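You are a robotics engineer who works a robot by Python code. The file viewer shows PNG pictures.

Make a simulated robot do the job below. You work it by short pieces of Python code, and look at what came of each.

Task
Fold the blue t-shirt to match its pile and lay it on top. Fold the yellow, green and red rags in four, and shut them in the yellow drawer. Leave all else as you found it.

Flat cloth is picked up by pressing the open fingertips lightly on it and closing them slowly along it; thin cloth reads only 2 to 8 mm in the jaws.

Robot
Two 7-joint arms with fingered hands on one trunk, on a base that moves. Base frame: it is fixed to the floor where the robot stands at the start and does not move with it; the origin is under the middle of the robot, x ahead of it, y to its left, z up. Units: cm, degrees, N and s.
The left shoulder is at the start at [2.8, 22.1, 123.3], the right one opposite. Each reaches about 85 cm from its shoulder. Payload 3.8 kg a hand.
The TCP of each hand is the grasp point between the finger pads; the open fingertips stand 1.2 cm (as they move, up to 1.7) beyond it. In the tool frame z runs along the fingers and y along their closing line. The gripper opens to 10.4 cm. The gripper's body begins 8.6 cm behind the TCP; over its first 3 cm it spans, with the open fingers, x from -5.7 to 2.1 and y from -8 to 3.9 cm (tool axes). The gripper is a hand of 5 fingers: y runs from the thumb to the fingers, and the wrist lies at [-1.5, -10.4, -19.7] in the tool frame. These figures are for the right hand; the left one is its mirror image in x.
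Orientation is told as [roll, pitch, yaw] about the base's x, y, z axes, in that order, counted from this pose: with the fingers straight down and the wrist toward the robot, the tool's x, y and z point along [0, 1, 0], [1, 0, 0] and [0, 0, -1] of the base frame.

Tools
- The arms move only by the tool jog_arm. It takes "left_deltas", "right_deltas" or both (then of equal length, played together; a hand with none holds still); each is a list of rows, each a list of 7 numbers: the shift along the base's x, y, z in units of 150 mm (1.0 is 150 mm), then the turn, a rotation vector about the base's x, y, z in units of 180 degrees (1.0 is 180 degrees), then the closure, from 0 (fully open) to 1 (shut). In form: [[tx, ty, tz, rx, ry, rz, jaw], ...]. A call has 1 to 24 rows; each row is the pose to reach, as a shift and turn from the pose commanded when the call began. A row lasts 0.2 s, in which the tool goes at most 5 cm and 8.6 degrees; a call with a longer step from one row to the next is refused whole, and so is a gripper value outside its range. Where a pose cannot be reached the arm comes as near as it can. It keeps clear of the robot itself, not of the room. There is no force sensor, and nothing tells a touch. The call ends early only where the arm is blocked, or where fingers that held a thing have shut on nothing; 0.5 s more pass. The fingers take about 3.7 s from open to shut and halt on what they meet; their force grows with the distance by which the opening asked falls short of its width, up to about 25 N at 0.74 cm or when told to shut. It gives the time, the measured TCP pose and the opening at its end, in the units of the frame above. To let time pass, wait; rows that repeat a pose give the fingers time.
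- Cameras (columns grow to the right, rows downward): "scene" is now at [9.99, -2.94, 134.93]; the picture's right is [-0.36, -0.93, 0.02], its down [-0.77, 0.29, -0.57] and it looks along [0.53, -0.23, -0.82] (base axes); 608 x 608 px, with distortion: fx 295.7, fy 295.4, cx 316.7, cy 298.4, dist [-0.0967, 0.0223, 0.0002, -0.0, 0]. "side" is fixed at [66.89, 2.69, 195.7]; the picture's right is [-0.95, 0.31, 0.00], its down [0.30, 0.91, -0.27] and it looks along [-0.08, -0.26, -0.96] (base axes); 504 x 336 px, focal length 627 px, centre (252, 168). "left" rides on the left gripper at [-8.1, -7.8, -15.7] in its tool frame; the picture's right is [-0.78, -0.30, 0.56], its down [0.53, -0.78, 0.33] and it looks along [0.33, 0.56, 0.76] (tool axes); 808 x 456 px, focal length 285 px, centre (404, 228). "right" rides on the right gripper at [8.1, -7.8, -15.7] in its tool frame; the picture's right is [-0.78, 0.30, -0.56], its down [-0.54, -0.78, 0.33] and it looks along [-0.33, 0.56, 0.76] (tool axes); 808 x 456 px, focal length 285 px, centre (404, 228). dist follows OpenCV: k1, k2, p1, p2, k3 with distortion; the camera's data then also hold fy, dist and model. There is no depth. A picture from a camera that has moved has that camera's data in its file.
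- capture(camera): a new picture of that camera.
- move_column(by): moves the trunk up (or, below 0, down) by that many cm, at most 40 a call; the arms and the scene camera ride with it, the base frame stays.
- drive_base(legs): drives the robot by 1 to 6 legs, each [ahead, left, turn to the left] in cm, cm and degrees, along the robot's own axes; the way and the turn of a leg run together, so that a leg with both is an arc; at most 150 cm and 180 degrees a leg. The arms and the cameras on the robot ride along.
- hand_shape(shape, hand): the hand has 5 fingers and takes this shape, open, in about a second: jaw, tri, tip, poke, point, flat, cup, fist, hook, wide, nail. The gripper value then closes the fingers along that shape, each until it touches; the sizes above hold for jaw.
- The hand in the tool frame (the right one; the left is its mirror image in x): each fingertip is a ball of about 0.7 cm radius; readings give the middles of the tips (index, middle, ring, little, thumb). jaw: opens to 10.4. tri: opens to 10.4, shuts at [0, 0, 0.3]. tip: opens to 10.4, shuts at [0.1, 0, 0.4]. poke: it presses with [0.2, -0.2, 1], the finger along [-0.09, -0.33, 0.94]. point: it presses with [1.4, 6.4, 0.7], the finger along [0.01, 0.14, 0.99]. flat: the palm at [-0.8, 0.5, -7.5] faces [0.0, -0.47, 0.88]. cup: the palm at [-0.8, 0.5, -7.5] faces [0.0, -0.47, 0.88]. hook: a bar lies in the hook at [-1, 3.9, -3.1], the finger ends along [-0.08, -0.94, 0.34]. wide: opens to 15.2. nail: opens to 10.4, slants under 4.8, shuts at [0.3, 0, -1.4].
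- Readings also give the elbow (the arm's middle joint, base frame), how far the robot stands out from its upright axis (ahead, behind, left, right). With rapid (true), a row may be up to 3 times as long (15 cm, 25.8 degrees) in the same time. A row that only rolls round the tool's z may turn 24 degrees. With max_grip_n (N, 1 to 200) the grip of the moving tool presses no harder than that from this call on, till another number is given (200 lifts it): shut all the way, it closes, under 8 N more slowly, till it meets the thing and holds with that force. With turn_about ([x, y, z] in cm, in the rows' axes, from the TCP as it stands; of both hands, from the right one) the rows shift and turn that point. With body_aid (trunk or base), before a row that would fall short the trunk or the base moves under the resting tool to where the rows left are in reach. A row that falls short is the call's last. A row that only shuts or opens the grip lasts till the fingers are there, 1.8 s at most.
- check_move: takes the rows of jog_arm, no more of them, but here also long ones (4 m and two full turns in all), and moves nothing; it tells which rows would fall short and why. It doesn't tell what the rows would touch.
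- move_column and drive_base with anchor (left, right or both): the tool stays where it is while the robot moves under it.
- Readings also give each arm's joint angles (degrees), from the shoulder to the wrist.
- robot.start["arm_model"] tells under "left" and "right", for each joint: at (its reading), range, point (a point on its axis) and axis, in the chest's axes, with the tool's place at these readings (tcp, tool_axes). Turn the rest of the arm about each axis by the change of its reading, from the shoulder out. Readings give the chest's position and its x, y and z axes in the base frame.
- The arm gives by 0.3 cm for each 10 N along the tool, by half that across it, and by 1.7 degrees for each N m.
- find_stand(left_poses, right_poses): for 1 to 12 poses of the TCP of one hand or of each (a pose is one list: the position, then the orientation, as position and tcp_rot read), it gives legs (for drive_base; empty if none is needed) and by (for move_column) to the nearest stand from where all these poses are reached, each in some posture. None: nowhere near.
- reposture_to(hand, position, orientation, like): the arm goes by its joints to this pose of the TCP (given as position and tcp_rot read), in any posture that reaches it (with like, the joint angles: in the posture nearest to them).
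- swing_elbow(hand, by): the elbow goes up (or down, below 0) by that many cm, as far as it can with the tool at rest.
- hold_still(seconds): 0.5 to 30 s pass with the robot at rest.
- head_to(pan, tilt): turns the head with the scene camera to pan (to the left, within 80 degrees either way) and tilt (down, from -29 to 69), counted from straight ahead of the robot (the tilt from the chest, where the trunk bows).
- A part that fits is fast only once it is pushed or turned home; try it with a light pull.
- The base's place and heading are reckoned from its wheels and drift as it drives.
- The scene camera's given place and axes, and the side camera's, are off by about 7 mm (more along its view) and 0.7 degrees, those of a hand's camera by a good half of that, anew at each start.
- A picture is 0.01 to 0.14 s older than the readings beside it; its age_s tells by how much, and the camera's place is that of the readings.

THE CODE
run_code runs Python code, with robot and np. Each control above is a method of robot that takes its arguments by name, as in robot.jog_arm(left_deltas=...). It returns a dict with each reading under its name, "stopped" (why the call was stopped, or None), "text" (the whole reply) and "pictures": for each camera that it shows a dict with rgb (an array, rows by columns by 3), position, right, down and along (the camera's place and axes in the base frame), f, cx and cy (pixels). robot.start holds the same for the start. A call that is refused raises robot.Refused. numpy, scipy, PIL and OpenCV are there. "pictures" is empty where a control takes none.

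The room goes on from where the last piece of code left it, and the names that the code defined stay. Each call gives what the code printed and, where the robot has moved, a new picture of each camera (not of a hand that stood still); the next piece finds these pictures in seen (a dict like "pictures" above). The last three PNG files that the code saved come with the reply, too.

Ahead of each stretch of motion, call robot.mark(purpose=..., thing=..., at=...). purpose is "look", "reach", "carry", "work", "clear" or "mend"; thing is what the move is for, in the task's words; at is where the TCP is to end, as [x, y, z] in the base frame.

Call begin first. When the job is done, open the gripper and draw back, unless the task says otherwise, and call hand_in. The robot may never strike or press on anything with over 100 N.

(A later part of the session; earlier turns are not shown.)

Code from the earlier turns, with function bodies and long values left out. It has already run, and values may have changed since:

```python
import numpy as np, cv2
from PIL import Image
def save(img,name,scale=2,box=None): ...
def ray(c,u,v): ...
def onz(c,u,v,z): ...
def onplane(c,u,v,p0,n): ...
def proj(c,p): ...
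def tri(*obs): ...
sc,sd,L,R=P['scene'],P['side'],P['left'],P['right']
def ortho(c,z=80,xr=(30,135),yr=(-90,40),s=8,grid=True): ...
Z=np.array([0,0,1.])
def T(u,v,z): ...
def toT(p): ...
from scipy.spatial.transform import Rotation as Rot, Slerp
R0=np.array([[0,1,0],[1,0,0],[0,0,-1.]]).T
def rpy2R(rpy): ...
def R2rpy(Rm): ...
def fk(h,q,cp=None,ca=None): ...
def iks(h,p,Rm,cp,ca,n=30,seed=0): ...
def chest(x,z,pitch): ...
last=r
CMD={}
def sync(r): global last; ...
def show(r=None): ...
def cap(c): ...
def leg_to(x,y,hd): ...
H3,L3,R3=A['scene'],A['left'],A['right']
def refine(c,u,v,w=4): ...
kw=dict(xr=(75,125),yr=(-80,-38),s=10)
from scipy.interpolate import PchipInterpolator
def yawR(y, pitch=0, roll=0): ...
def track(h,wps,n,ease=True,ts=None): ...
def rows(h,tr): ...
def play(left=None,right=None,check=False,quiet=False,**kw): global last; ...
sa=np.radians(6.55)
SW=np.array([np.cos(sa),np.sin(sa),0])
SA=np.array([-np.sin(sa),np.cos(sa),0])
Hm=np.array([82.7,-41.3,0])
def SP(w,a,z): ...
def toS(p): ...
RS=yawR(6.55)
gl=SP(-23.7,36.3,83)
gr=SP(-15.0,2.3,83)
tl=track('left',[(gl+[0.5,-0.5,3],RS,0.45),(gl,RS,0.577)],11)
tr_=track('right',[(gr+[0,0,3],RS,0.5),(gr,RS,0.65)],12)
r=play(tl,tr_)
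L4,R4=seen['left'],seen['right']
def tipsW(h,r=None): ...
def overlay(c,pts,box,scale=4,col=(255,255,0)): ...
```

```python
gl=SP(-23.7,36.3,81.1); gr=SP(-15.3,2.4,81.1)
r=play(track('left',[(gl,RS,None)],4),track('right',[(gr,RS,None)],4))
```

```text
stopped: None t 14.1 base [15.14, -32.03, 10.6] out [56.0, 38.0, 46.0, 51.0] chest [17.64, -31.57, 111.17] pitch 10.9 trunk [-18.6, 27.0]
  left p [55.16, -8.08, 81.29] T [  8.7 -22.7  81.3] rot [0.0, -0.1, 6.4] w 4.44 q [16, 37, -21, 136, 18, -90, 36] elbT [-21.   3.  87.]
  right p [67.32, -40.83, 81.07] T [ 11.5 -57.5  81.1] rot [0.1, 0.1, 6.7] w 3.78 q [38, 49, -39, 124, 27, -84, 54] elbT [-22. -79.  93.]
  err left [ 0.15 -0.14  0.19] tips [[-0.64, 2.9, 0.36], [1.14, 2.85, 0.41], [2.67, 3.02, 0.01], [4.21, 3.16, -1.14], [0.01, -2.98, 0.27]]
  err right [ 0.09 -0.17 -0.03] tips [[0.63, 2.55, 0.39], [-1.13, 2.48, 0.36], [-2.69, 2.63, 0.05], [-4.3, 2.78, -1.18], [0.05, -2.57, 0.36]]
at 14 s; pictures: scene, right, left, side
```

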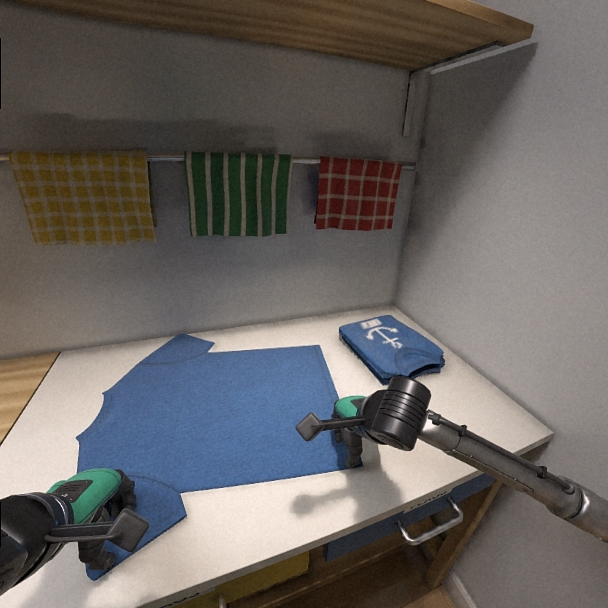

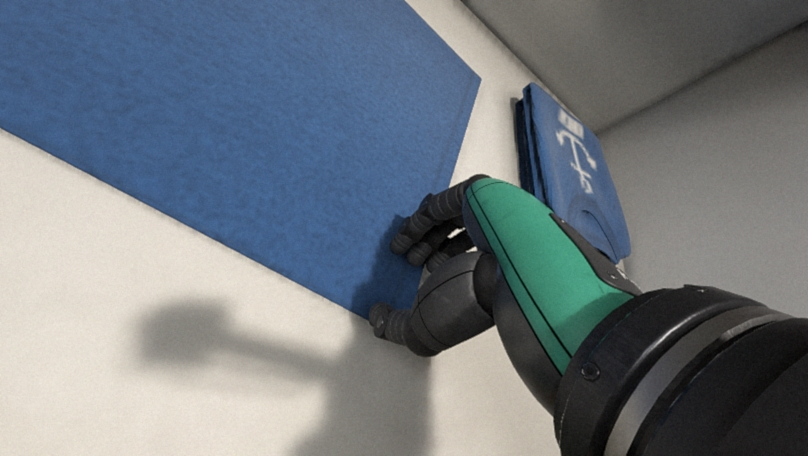

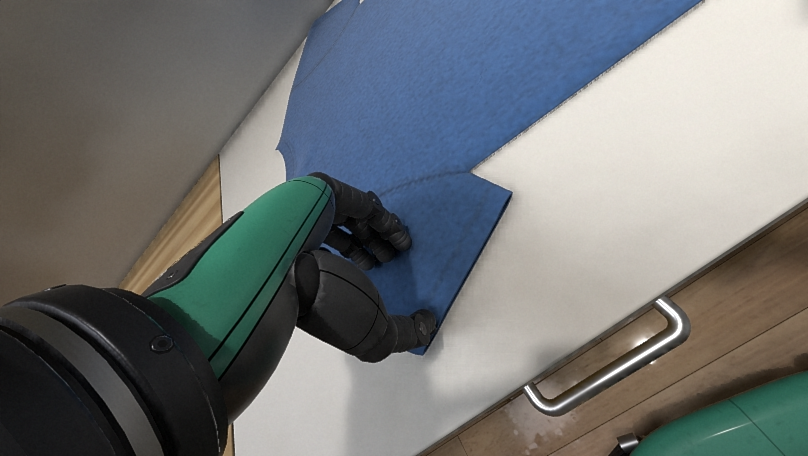

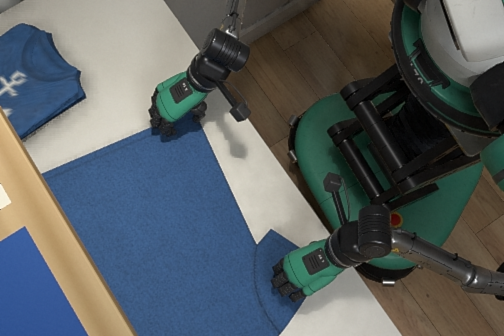

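```python
robot.mark(purpose='work',thing='blue t-shirt: pinch the near side',at=list(gl))
def closing(h,p0,p1,n=10,c1=1.0):
    Rm=CMD[h][1]; c0=CMD[h][2]
    tr=[(np.array(p0),Rm,c0)]
    for i in range(1,n+1):
        s=i/n; tr.append((np.array(p0)*(1-s)+np.array(p1)*s,Rm,c0+(c1-c0)*s))
    return tr+[tr[-1]]
r=play(closing('left',SP(-23.7,36.3,81.05),SP(-22.2,36.3,81.05),10),closing('right',SP(-15.3,2.4,80.85),SP(-14.1,2.4,80.85),10))
a=cap('left');b=cap('right')
save(a['rgb'],'a.png',4,(320,150,560,380));save(b['rgb'],'b.png',4,(280,150,520,380))
```

```text
stopped: None t 17.0 base [15.14, -32.03, 10.6] out [56.0, 38.0, 46.0, 50.0] chest [17.64, -31.53, 111.15] pitch 11.0 trunk [-18.6, 27.0]
  left p [56.62, -7.86, 81.08] T [ 10.2 -22.9  81.1] rot [-0.1, 0.0, 6.4] w 0.16 q [19, 36, -22, 133, 19, -90, 35] elbT [-20.   2.  87.]
  right p [68.56, -40.58, 81.02] T [ 12.8 -57.6  81. ] rot [0.2, -0.1, 6.8] w 0.56 q [40, 48, -39, 122, 27, -84, 53] elbT [-22. -79.  93.]
  err left [ 0.12 -0.09  0.03] tips [[-0.92, 0.04, 0.08], [1.12, 0.53, 0.2], [2.7, 0.38, -0.01], [4.34, 0.55, -1.2], [-0.02, 0.86, -0.45]]
  err right [ 0.14 -0.06  0.17] tips [[0.41, 1.23, 0.4], [-1.19, 0.92, 0.33], [-2.76, 0.42, 0.01], [-4.34, 0.65, -1.15], [0.04, -0.2, -0.02]]
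at 17 s; pictures: scene, right, left, side, a.png, b.png
```

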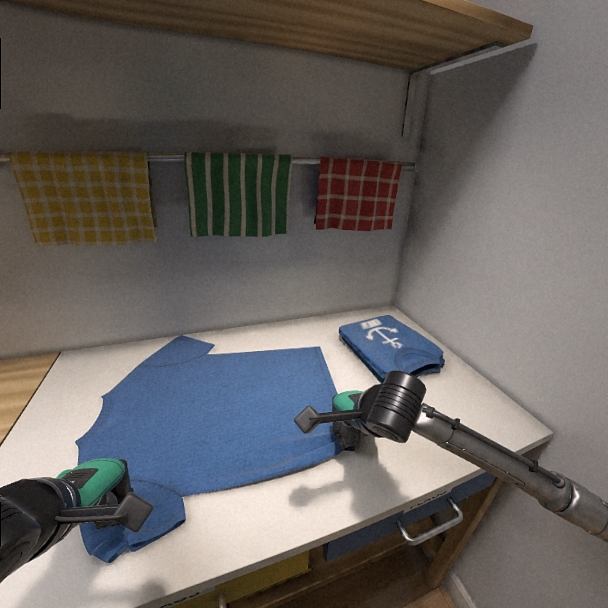

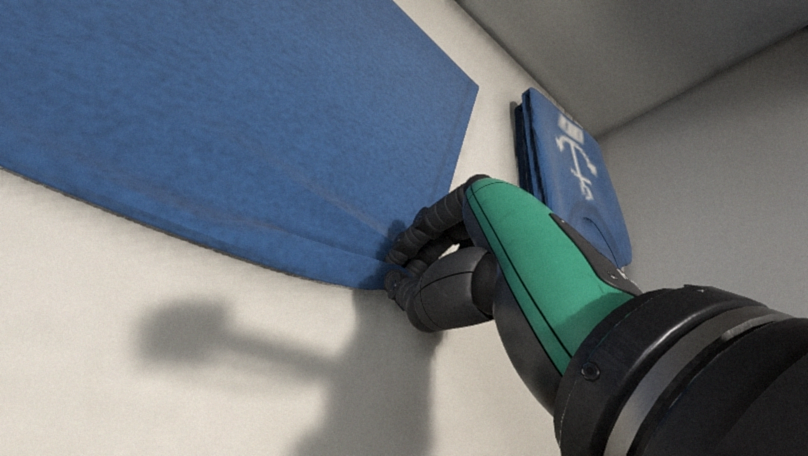

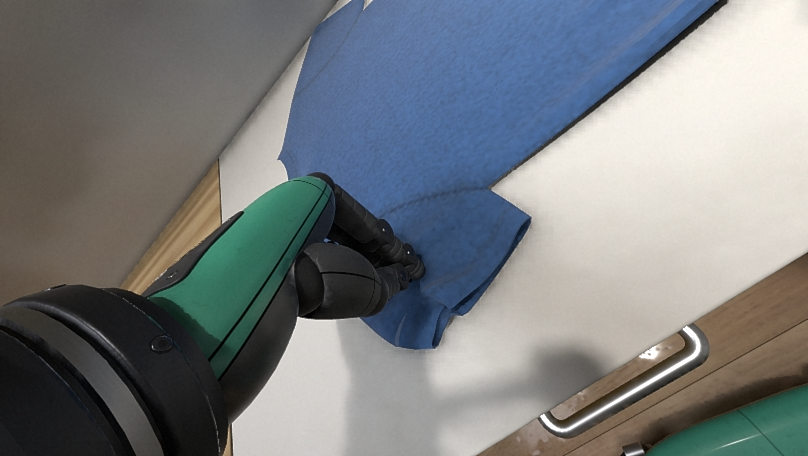

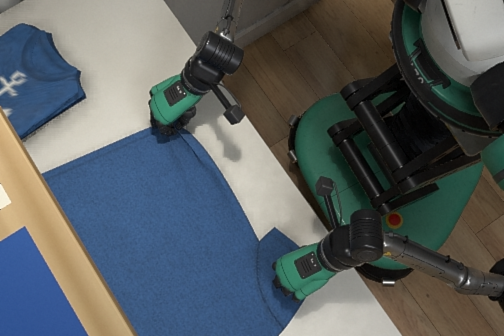

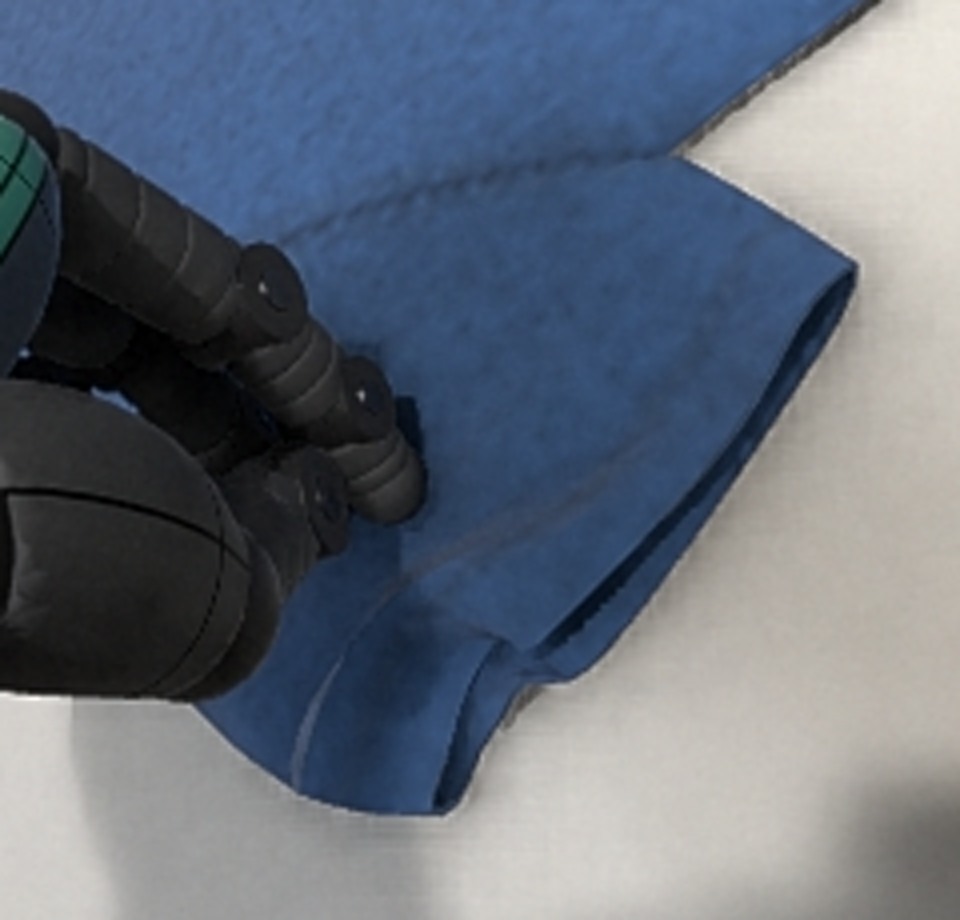

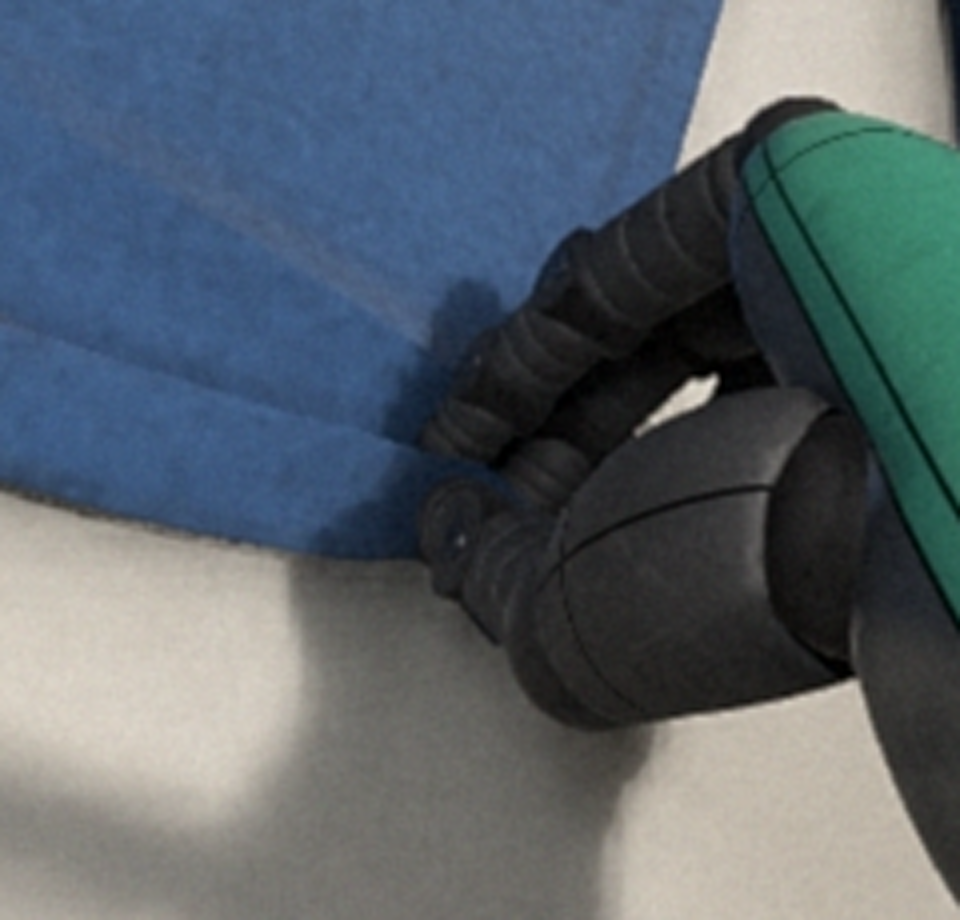

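```python
kw=dict(xr=(45,110),yr=(-55,15),s=12)
Image.fromarray(ortho(cap('scene'),z=80.3,**kw)).save('a.png')
Image.fromarray(ortho(cap('left'),z=80.3,xr=(45,75),yr=(-25,10),s=25)).save('b.png')
save(cap('side')['rgb'],'c.png',5,(130,90,340,336))
```

```text
at 21 s; pictures: a.png, b.png, c.png
```

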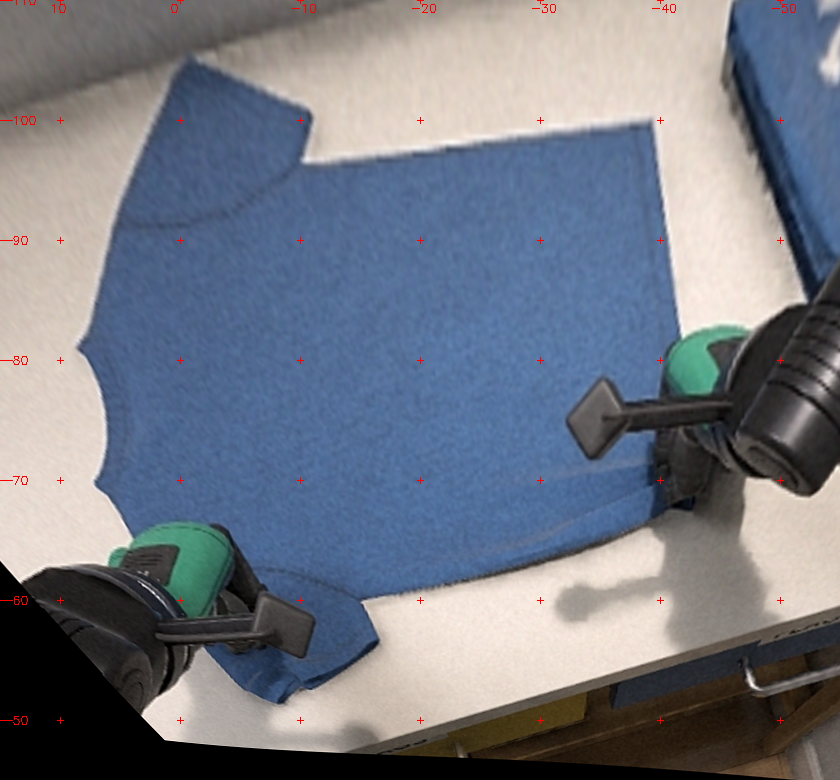

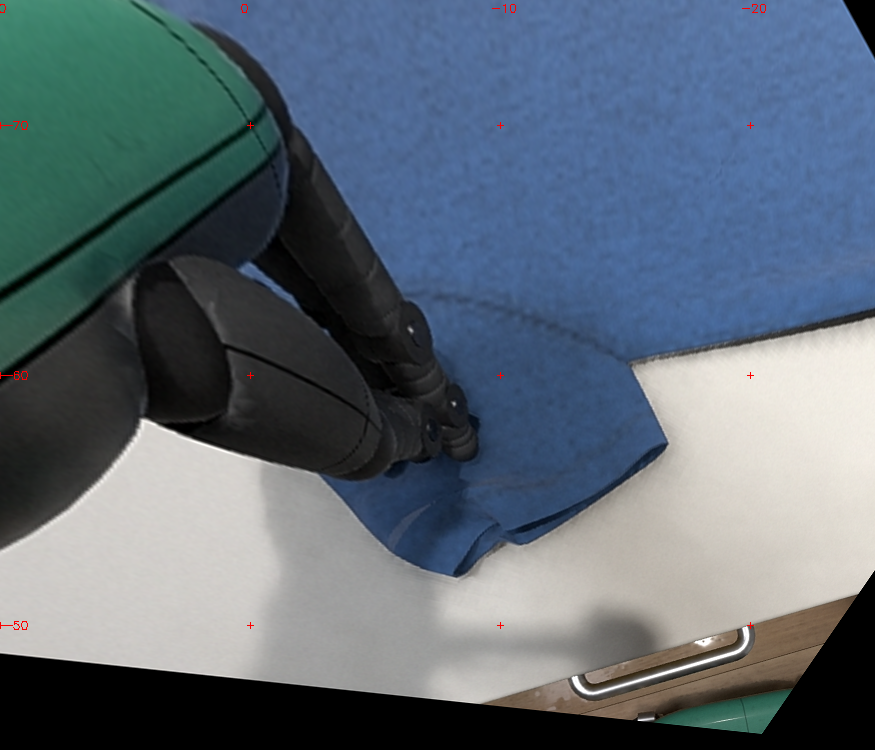

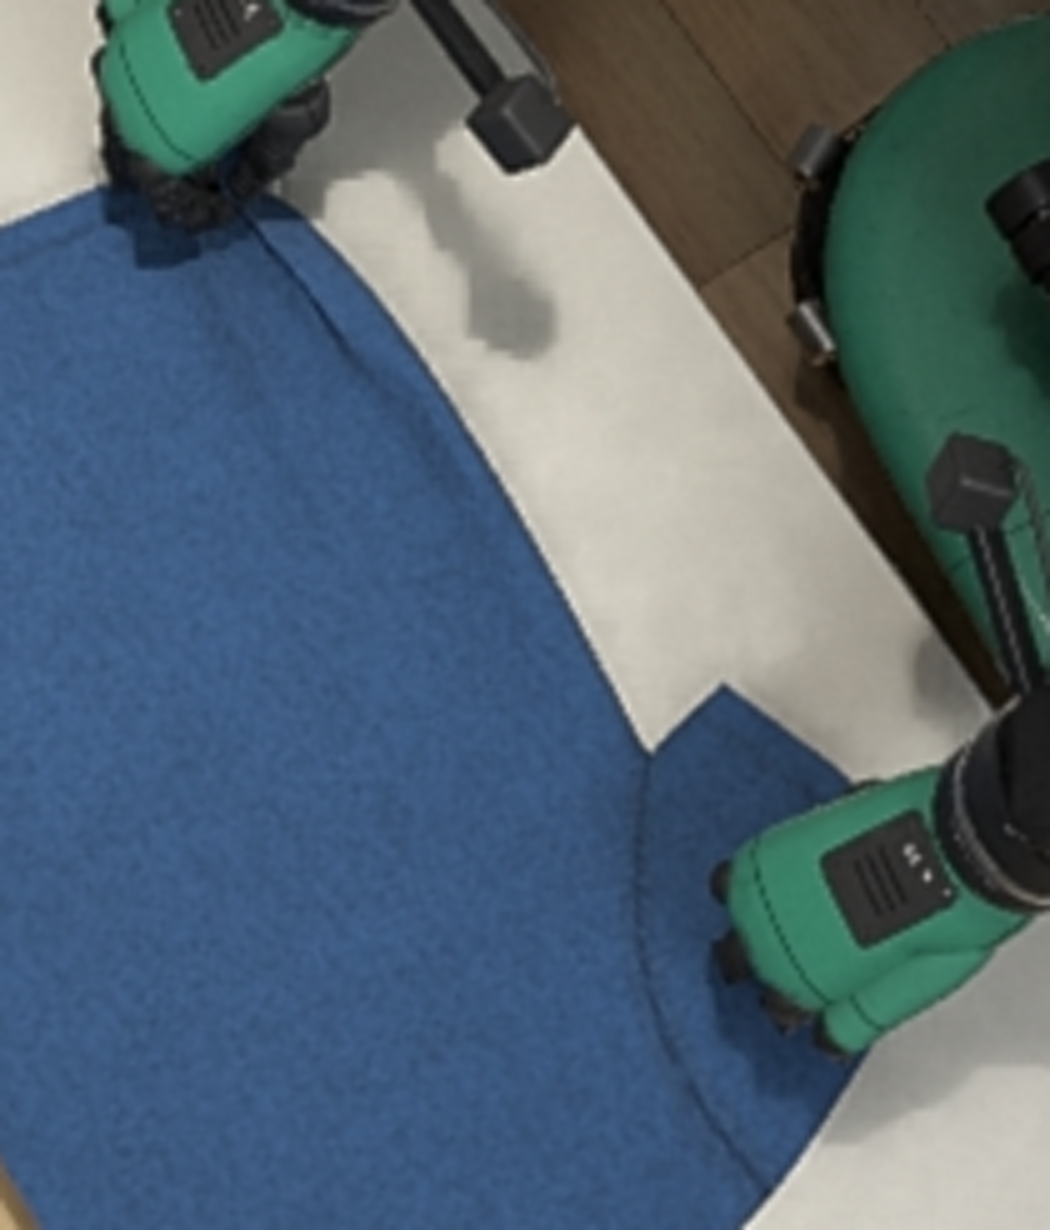

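```python
robot.mark(purpose='mend',thing='blue t-shirt: pinch the near sleeve anew',at=list(SP(-23.7,36.3,83.5)))
r=play(track('left',[(SP(-22.6,36.3,83.6),RS,None)],4))
a=cap('left');save(a['rgb'],'a.png',4,(320,150,560,380))
```

```text
t: 22.0
left_position: [56.48, -7.86, 81.76]
left_tcp_rot: [0.0, 0.0, 6.4]
left_width: 0.0
left_shape: jaw
left_fingertips: [[-0.91, 0.0, 0.3], [1.27, 0.24, 0.47], [2.75, 0.31, -0.04], [4.23, 0.56, -1.23], [0.07, 0.69, -0.24]]
left_joint angles: [19.6, 35.5, -21.6, 134.1, 19.5, -91.2, 35.1]
left_elbow: [20.79, 7.9, 86.71]
right_position: [68.57, -40.63, 81.09]
right_tcp_rot: [0.1, -0.2, 6.8]
right_width: 0.36
right_shape: jaw
right_fingertips: [[0.66, 1.1, 0.44], [-1.19, 0.9, 0.39], [-2.73, 0.41, -0.02], [-4.33, 0.62, -1.18], [0.04, -0.18, -0.02]]
right_joint angles: [39.7, 47.8, -39.1, 122.1, 27.4, -83.9, 52.6]
right_elbow: [41.2, -70.38, 93.12]
left joints allow a turn about the tool's z of: [230.0, -40.0]
trunk travel left (down, up): [-18.6, 27.0]
robot x, y, heading: [15.14, -32.03, 10.6]
stands out: [56.0, 38.0, 46.0, 50.0]
chest position: [17.68, -31.55, 111.15]
chest axes: [[0.9653, 0.1787, -0.1904], [-0.1821, 0.9833, -0.0001], [0.1872, 0.0347, 0.9817]]
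head pan, tilt: [-15.1, 15.1]
stopped in row 2 (left hand): the held thing left the tool; the commanded pose is now the measured one
stopped: stopped in row 2 (left hand): the held thing left the tool; the commanded pose is now the measured one t 22.0 base [15.14, -32.03, 10.6] out [56.0, 38.0, 46.0, 50.0] chest [17.68, -31.55, 111.15] pitch 11.0 trunk [-18.6, 27.0]
  left p [56.48, -7.86, 81.76] T [ 10.  -22.9  81.8] rot [0.0, 0.0, 6.4] w 0.0 q [20, 36, -22, 134, 20, -91, 35] elbT [-20.   2.  87.]
  right p [68.57, -40.63, 81.09] T [ 12.7 -57.7  81.1] rot [0.1, -0.2, 6.8] w 0.36 q [40, 48, -39, 122, 27, -84, 53] elbT [-22. -79.  93.]
  err left [0. 0. 0.] tips [[-0.91, 0.0, 0.3], [1.27, 0.24, 0.47], [2.75, 0.31, -0.04], [4.23, 0.56, -1.23], [0.07, 0.69, -0.24]]
at 22 s; pictures: scene, left, side, a.png
```

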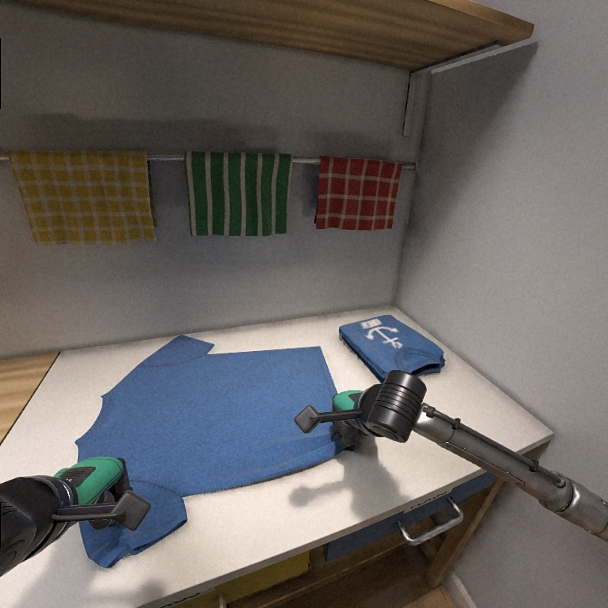

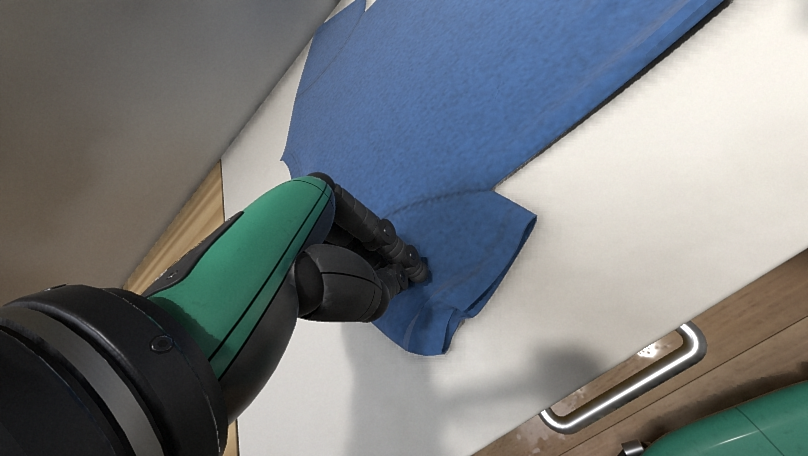

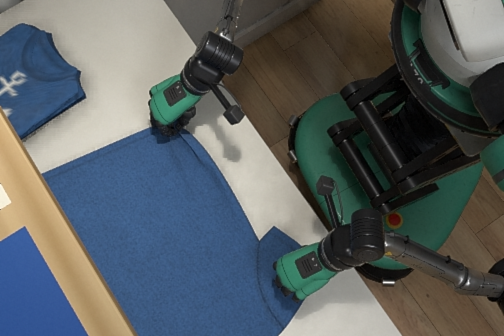

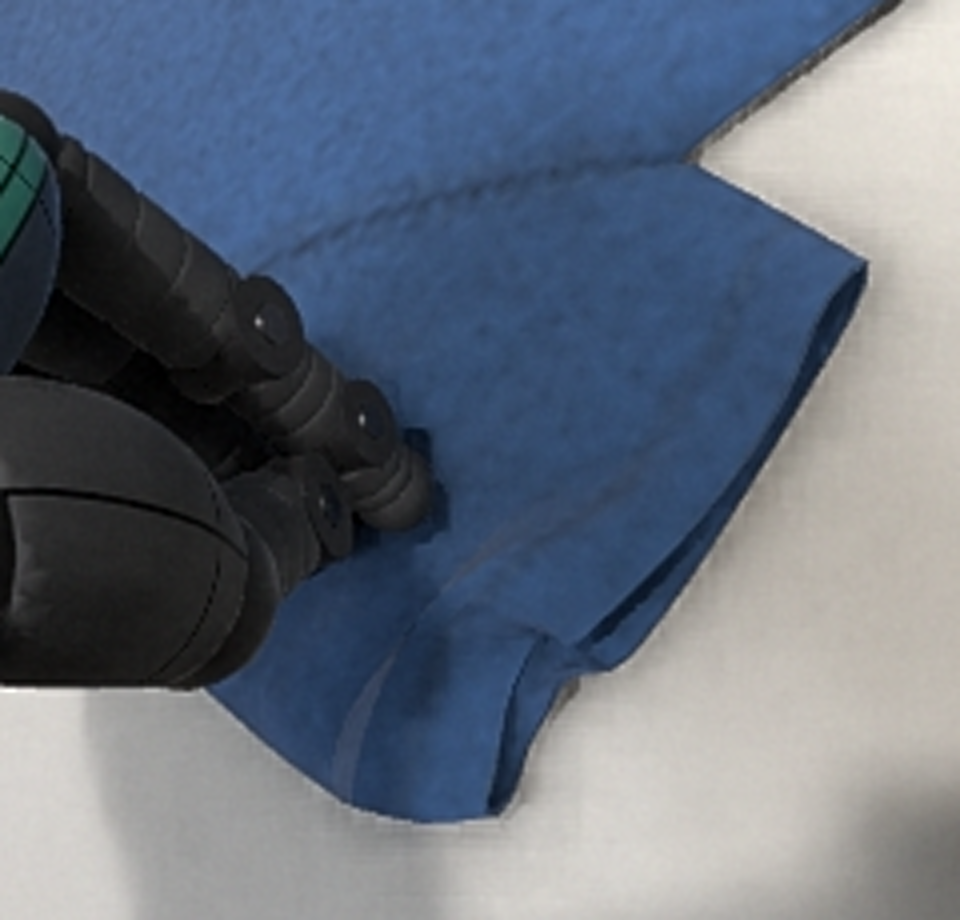

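```python
RS2=yawR(6.55,-2)
tl=track('left',[(SP(-22.6,36.3,83.6),RS,0.92),(SP(-24.0,36.0,83.8),RS2,0.52)],9,ts=[2,9],ease=False)
r=play(tl)
a=cap('left');save(a['rgb'],'a.png',4,(320,150,560,380))
Image.fromarray(ortho(a,z=80.6,xr=(45,75),yr=(-25,10),s=25)).save('b.png')
print(tipsW('left'))
```

```text
stopped: None t 24.3 base [15.14, -32.03, 10.6] out [56.0, 38.0, 46.0, 50.0] chest [17.66, -31.55, 111.16] pitch 11.0 trunk [-18.6, 27.0]
  left p [54.71, -8.3, 83.81] T [  8.2 -22.8  83.8] rot [0.2, -1.8, 6.4] w 4.74 q [18, 36, -20, 140, 19, -94, 36] elbT [-21.   3.  87.]
  right p [68.55, -40.64, 81.09] T [ 12.7 -57.7  81.1] rot [0.1, -0.2, 6.8] w 0.3 q [40, 48, -39, 122, 27, -84, 53] elbT [-22. -79.  93.]
  err left [-0.04 -0.03  0.01] tips [[-0.59, 3.18, 0.42], [1.1, 3.22, 0.5], [2.67, 3.16, -0.05], [4.2, 3.35, -1.22], [0.05, -3.16, 0.28]]
[[57.95 -8.53 83.49]
 [57.8  -6.84 83.42]
 [57.55 -5.29 83.97]
 [57.53 -3.76 85.15]
 [51.57 -8.6  83.43]]
at 24 s; pictures: scene, left, side, a.png, b.png
```

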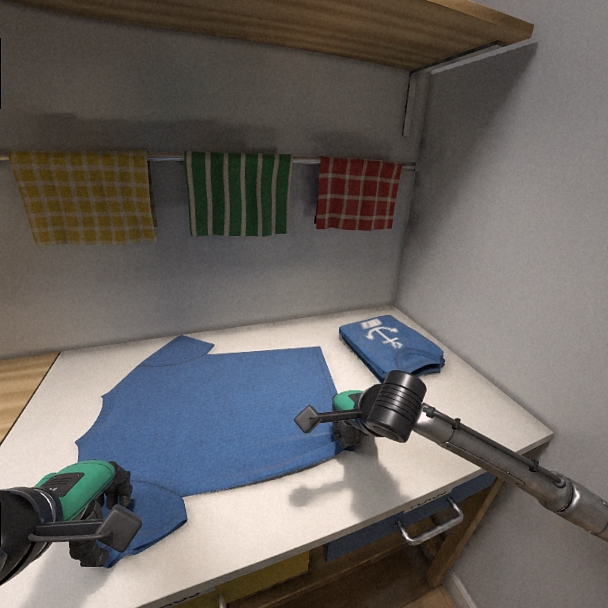

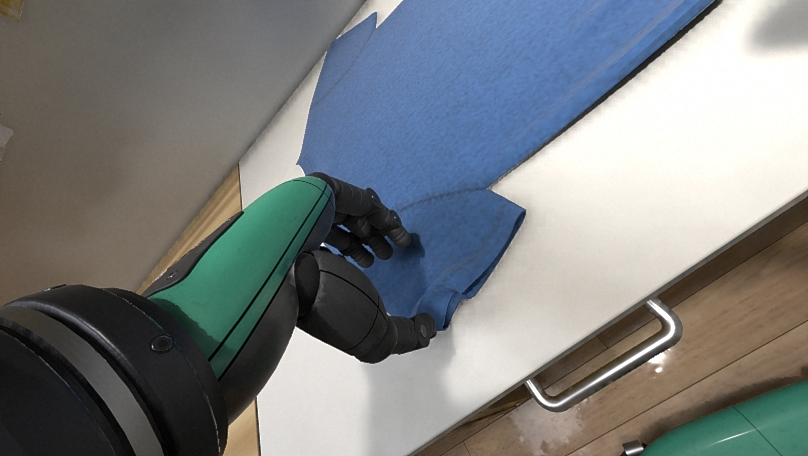

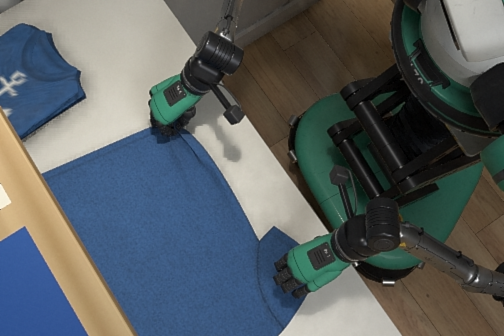

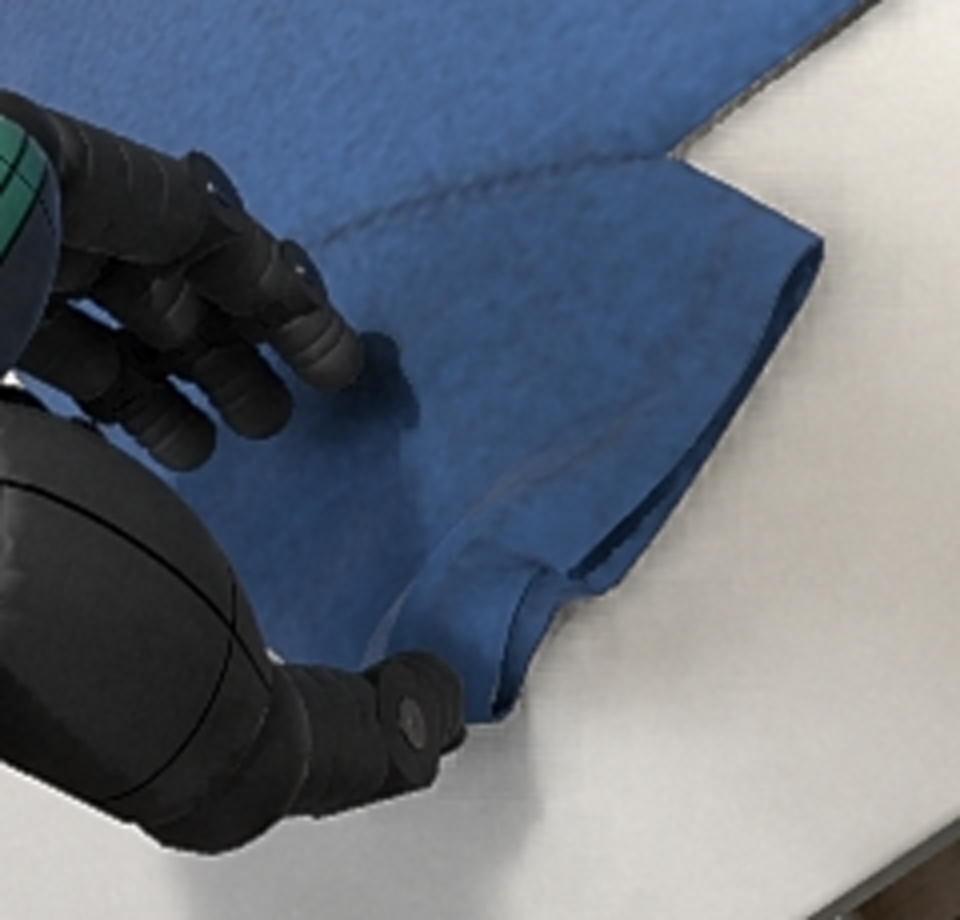

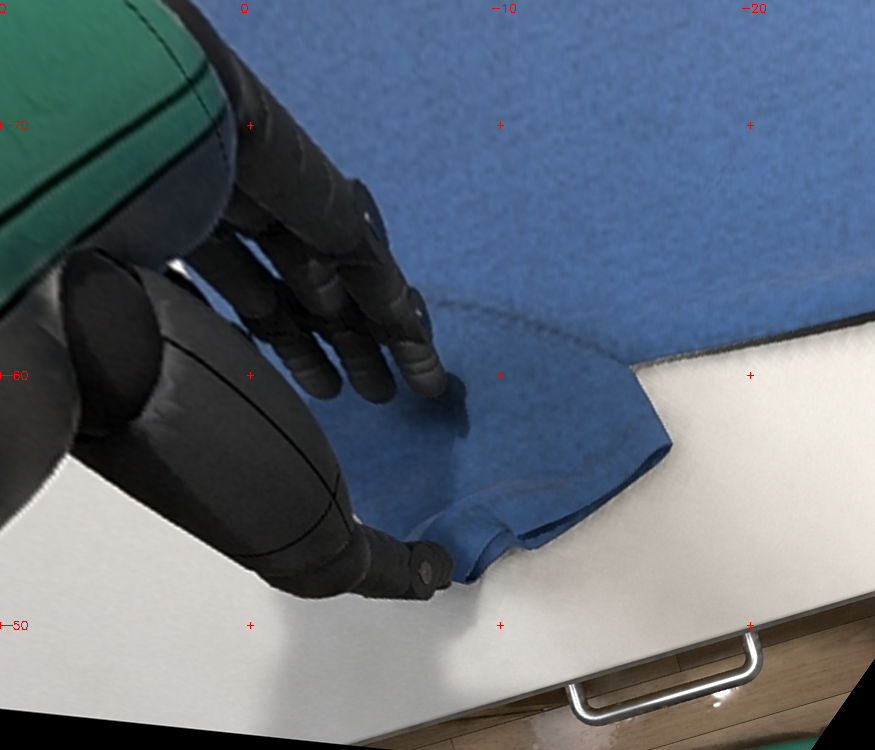

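```python
g0=SP(-25.0,36.0,80.95); g1=SP(-23.6,36.0,80.95)
tl=track('left',[(SP(-25.0,36.0,82.8),RS2,None),(g0,RS2,None)],5)
r=play(tl)
a=cap('left');save(a['rgb'],'a.png',4,(320,150,560,380))
r=play(closing('left',g0,g1,12),max_grip_n=14)
a=cap('left');save(a['rgb'],'b.png',4,(320,150,560,380))
```

```text
stopped: None t 25.7 base [15.13, -32.03, 10.6] out [56.0, 38.0, 47.0, 50.0] chest [17.61, -31.59, 111.16] pitch 10.9 trunk [-18.6, 27.0]
  left p [53.7, -8.43, 81.23] T [  7.2 -22.6  81.2] rot [0.1, -1.7, 6.4] w 4.9 q [12, 38, -21, 140, 16, -89, 37] elbT [-23.   3.  87.]
  right p [68.53, -40.66, 81.09] T [ 12.7 -57.7  81.1] rot [0.1, -0.2, 6.8] w 0.28 q [40, 48, -39, 122, 27, -84, 53] elbT [-22. -79.  93.]
  err left [-0.06 -0.04  0.28] tips [[-0.59, 3.18, 0.42], [1.1, 3.22, 0.5], [2.72, 3.34, 0.06], [4.2, 3.35, -1.22], [0.08, -3.36, 0.24]]
stopped: None t 29.0 base [15.14, -32.03, 10.6] out [56.0, 38.0, 46.0, 50.0] chest [17.64, -31.56, 111.15] pitch 10.9 trunk [-18.6, 27.0]
  left p [55.11, -8.26, 81.14] T [  8.6 -22.9  81.1] rot [0.0, -2.3, 6.4] w 1.06 q [14, 37, -21, 138, 16, -88, 37] elbT [-22.   3.  87.]
  right p [68.53, -40.64, 81.1] T [ 12.7 -57.7  81.1] rot [0.1, -0.2, 6.8] w 0.28 q [40, 48, -39, 122, 27, -84, 53] elbT [-22. -79.  93.]
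  err left [-0.04 -0.03  0.19] tips [[-0.61, 1.18, 0.32], [1.11, 1.08, 0.24], [2.73, 0.82, 0.18], [4.26, 0.96, -1.12], [-0.15, -0.45, 0.04]]
at 29 s; pictures: scene, left, side, a.png, b.png
```

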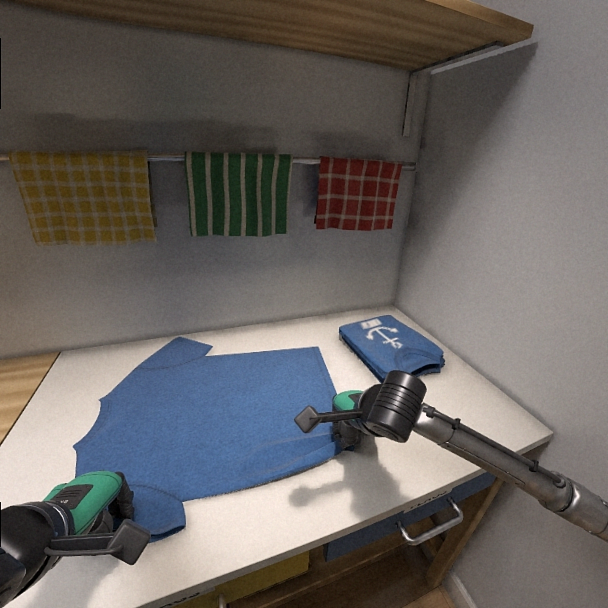

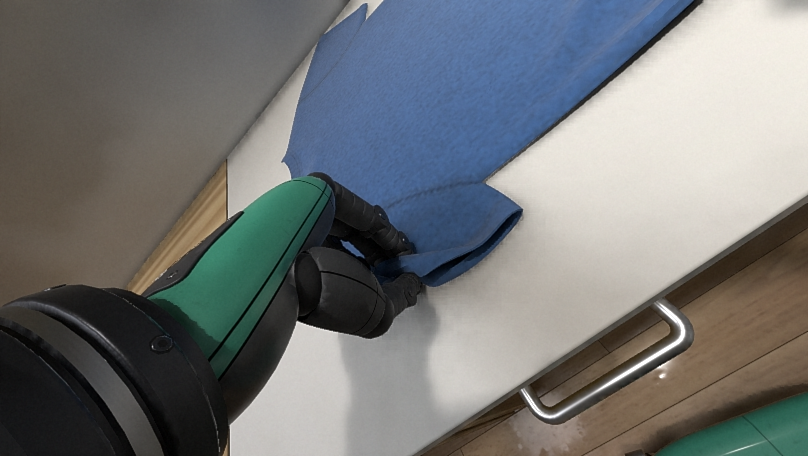

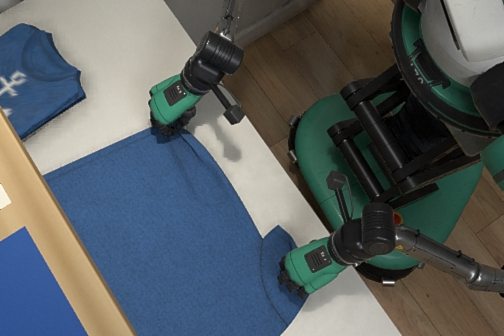

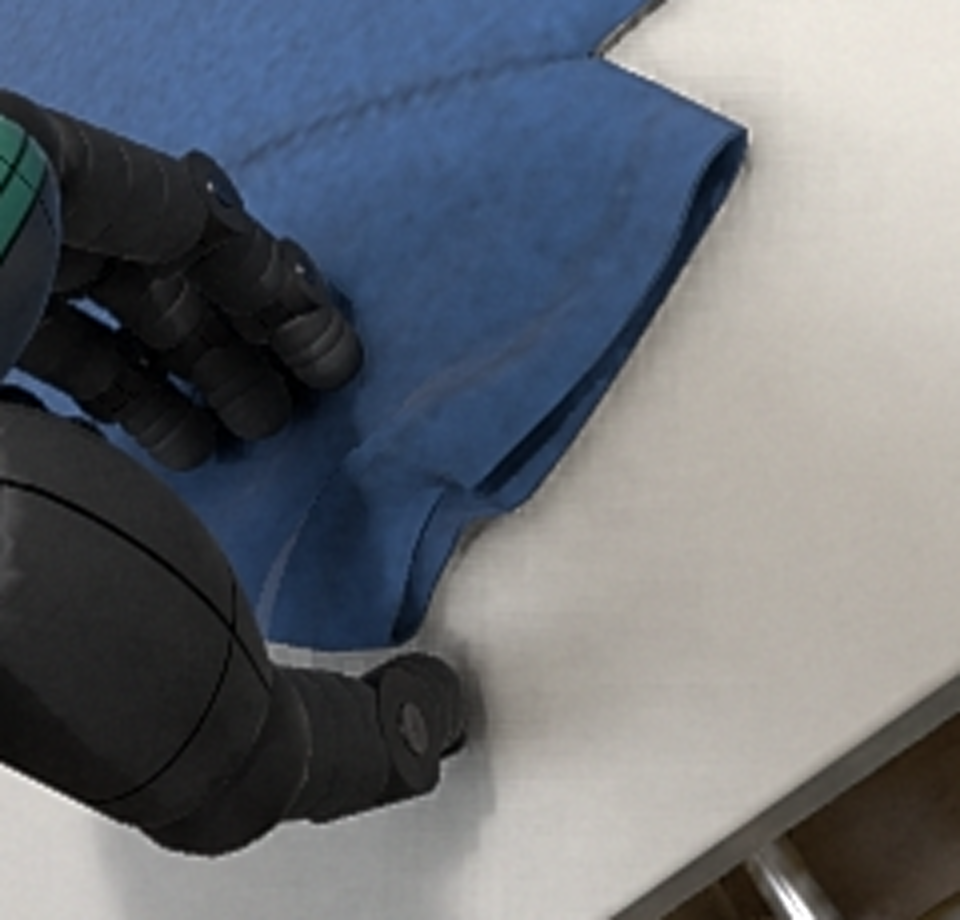

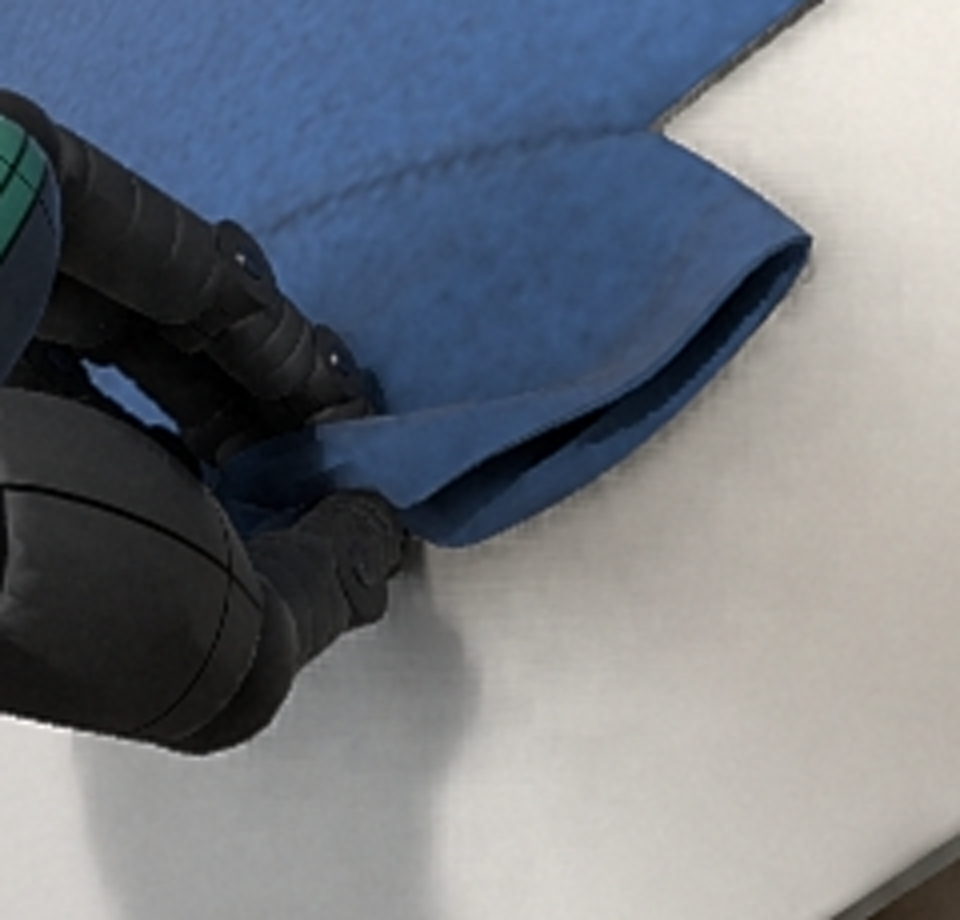

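```python
kw=dict(xr=(45,110),yr=(-55,15),s=12)
Image.fromarray(ortho(cap('scene'),z=80.3,**kw)).save('a.png')
Image.fromarray(ortho(cap('left'),z=80.3,**kw)).save('b.png')
Image.fromarray(ortho(cap('right'),z=80.0,**kw)).save('c.png')
```

```text
at 29 s; pictures: a.png, b.png, c.png
```

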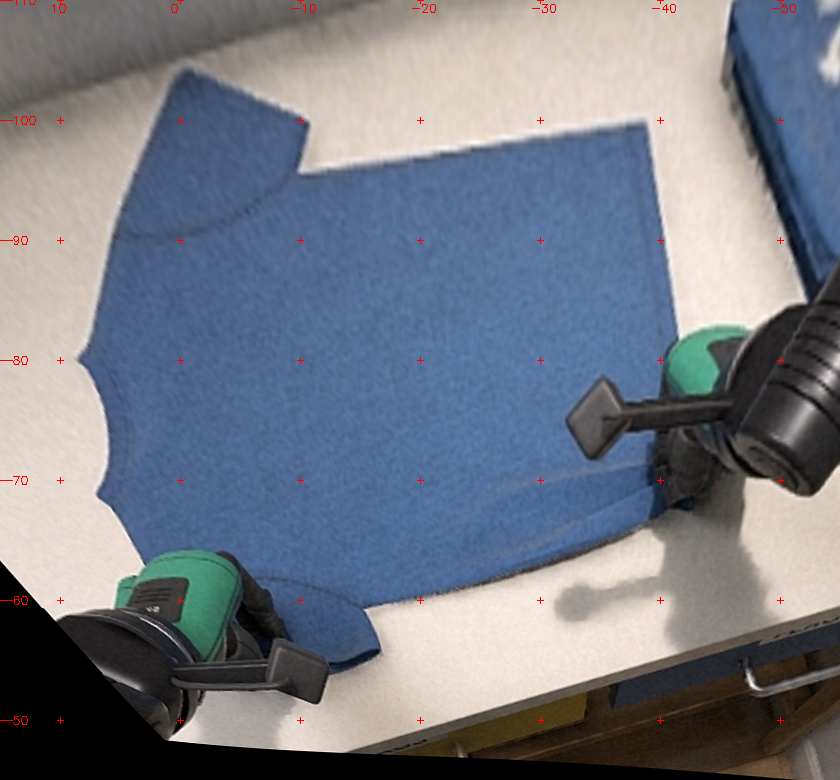

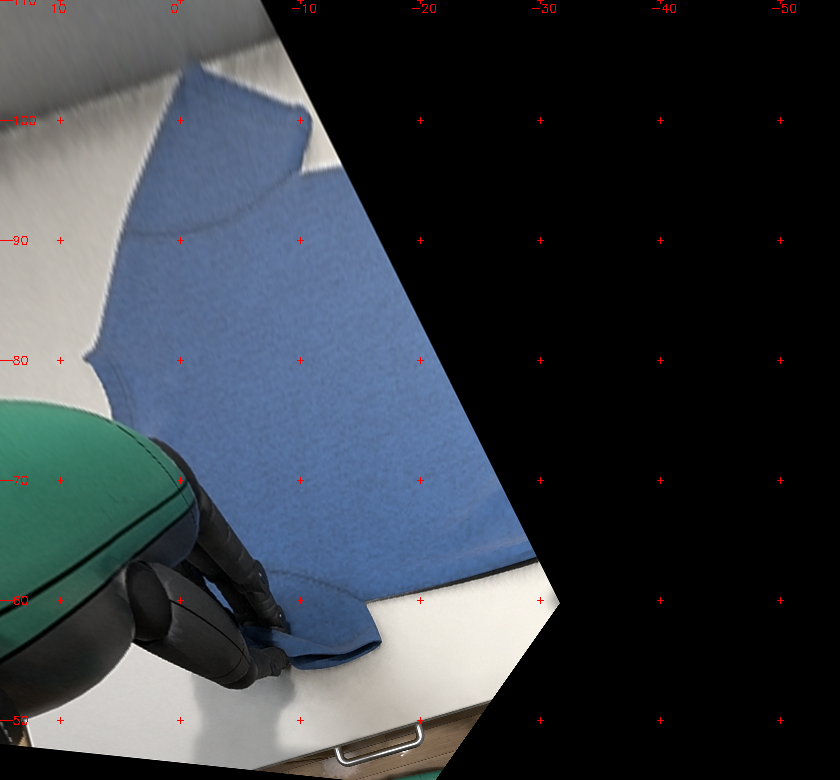

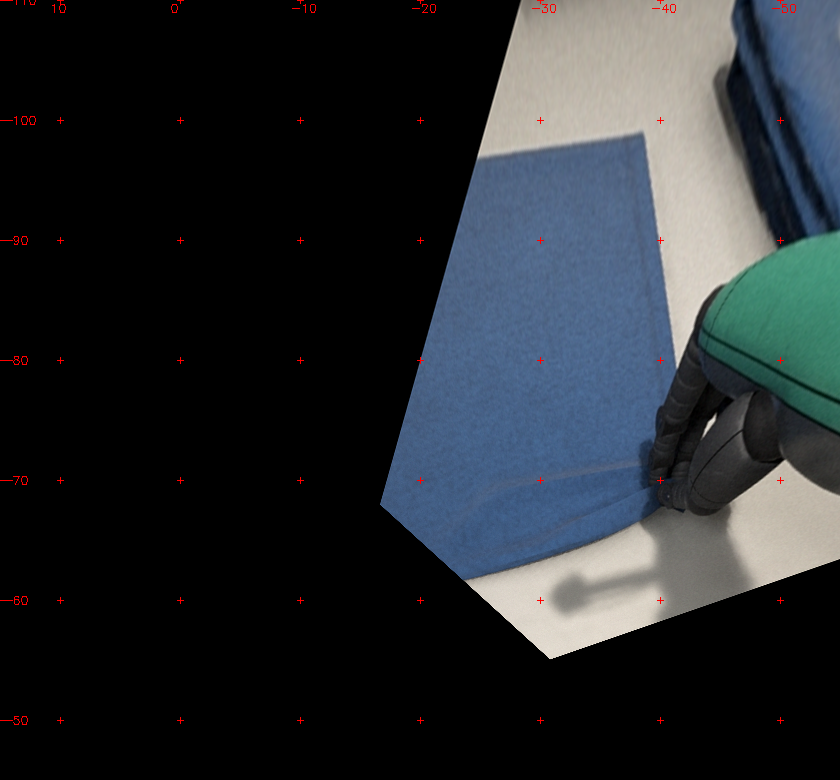

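```python
sa=np.radians(7.9); SW=np.array([np.cos(sa),np.sin(sa),0]); SA=np.array([-np.sin(sa),np.cos(sa),0]); Hm=np.array([81.6,-41.2,0])
RS=yawR(7.9)
def arc(p0,p1,h,n,R0_,R1_,c=1.0,skew=0.0):
    s=np.arange(1,n+1)/n; s=0.6*s+0.4*s*s*(3-2*s); ph=np.pi*s
    sl=Slerp([0,1],Rot.from_matrix(np.array([R0_,R1_])))
    f=0.75*(1-np.cos(ph))/2+0.25*s
    return [(np.array(p0)*(1-f[i])+np.array(p1)*f[i]+Z*h*np.sin(ph[i]),sl(min(s[i],1)).as_matrix(),c) for i in range(n)]
pl=SP(0.6,36.4,82.8); pr=SP(-7.0,2.2,82.6)
tl=arc(CMD['left'][0],pl,8.3,16,CMD['left'][1],RS); tr_=arc(CMD['right'][0],pr,4.5,16,CMD['right'][1],RS)
play(tl,tr_,check=True)
robot.mark(purpose='work',thing='blue t-shirt: fold the near side in',at=list(pl))
r=play(tl,tr_)
Image.fromarray(ortho(cap('scene'),z=80.8,**kw)).save('a.png')
```

```text
every row is in reach
left fingertips at the last pose, as now bent (base frame): [[78.3, -5.5, 82.5], [78.1, -3.8, 82.5], [77.6, -2.3, 82.7], [77.6, -0.7, 84.0], [76.7, -5.3, 82.8]]
right fingertips at the last pose, as now bent (base frame): [[75.5, -39.2, 82.2], [75.4, -41.1, 82.2], [75.0, -42.6, 82.6], [75.5, -44.2, 83.8], [74.2, -39.9, 82.6]]
stopped: None t 32.8 base [15.14, -32.03, 10.6] out [71.0, 38.0, 38.0, 48.0] chest [17.7, -31.56, 111.16] pitch 11.0 trunk [-18.6, 27.0]
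  left p [77.18, -5.03, 82.81] T [ 30.7 -25.8  82.8] rot [0.1, -0.1, 8.0] w 0.9 q [53, 18, -28, 85, 20, -80, 23] elbT [-6. -8. 91.]
  right p [74.39, -40.03, 82.51] T [ 18.5 -58.7  82.5] rot [0.0, 0.0, 7.7] w 0.28 q [48, 42, -39, 110, 30, -83, 45] elbT [-18. -77.  93.]
  err left [-0.01  0.03  0.01] tips [[-0.49, 1.14, 0.29], [1.11, 1.08, 0.24], [2.75, 0.65, 0.12], [4.33, 0.79, -1.12], [-0.14, -0.42, -0.1]]
  err right [ 0.03 -0.05 -0.09] tips [[0.57, 1.2, 0.44], [-1.19, 0.9, 0.39], [-2.73, 0.28, -0.01], [-4.33, 0.62, -1.18], [0.04, -0.18, -0.02]]
at 33 s; pictures: scene, right, left, side, a.png
```

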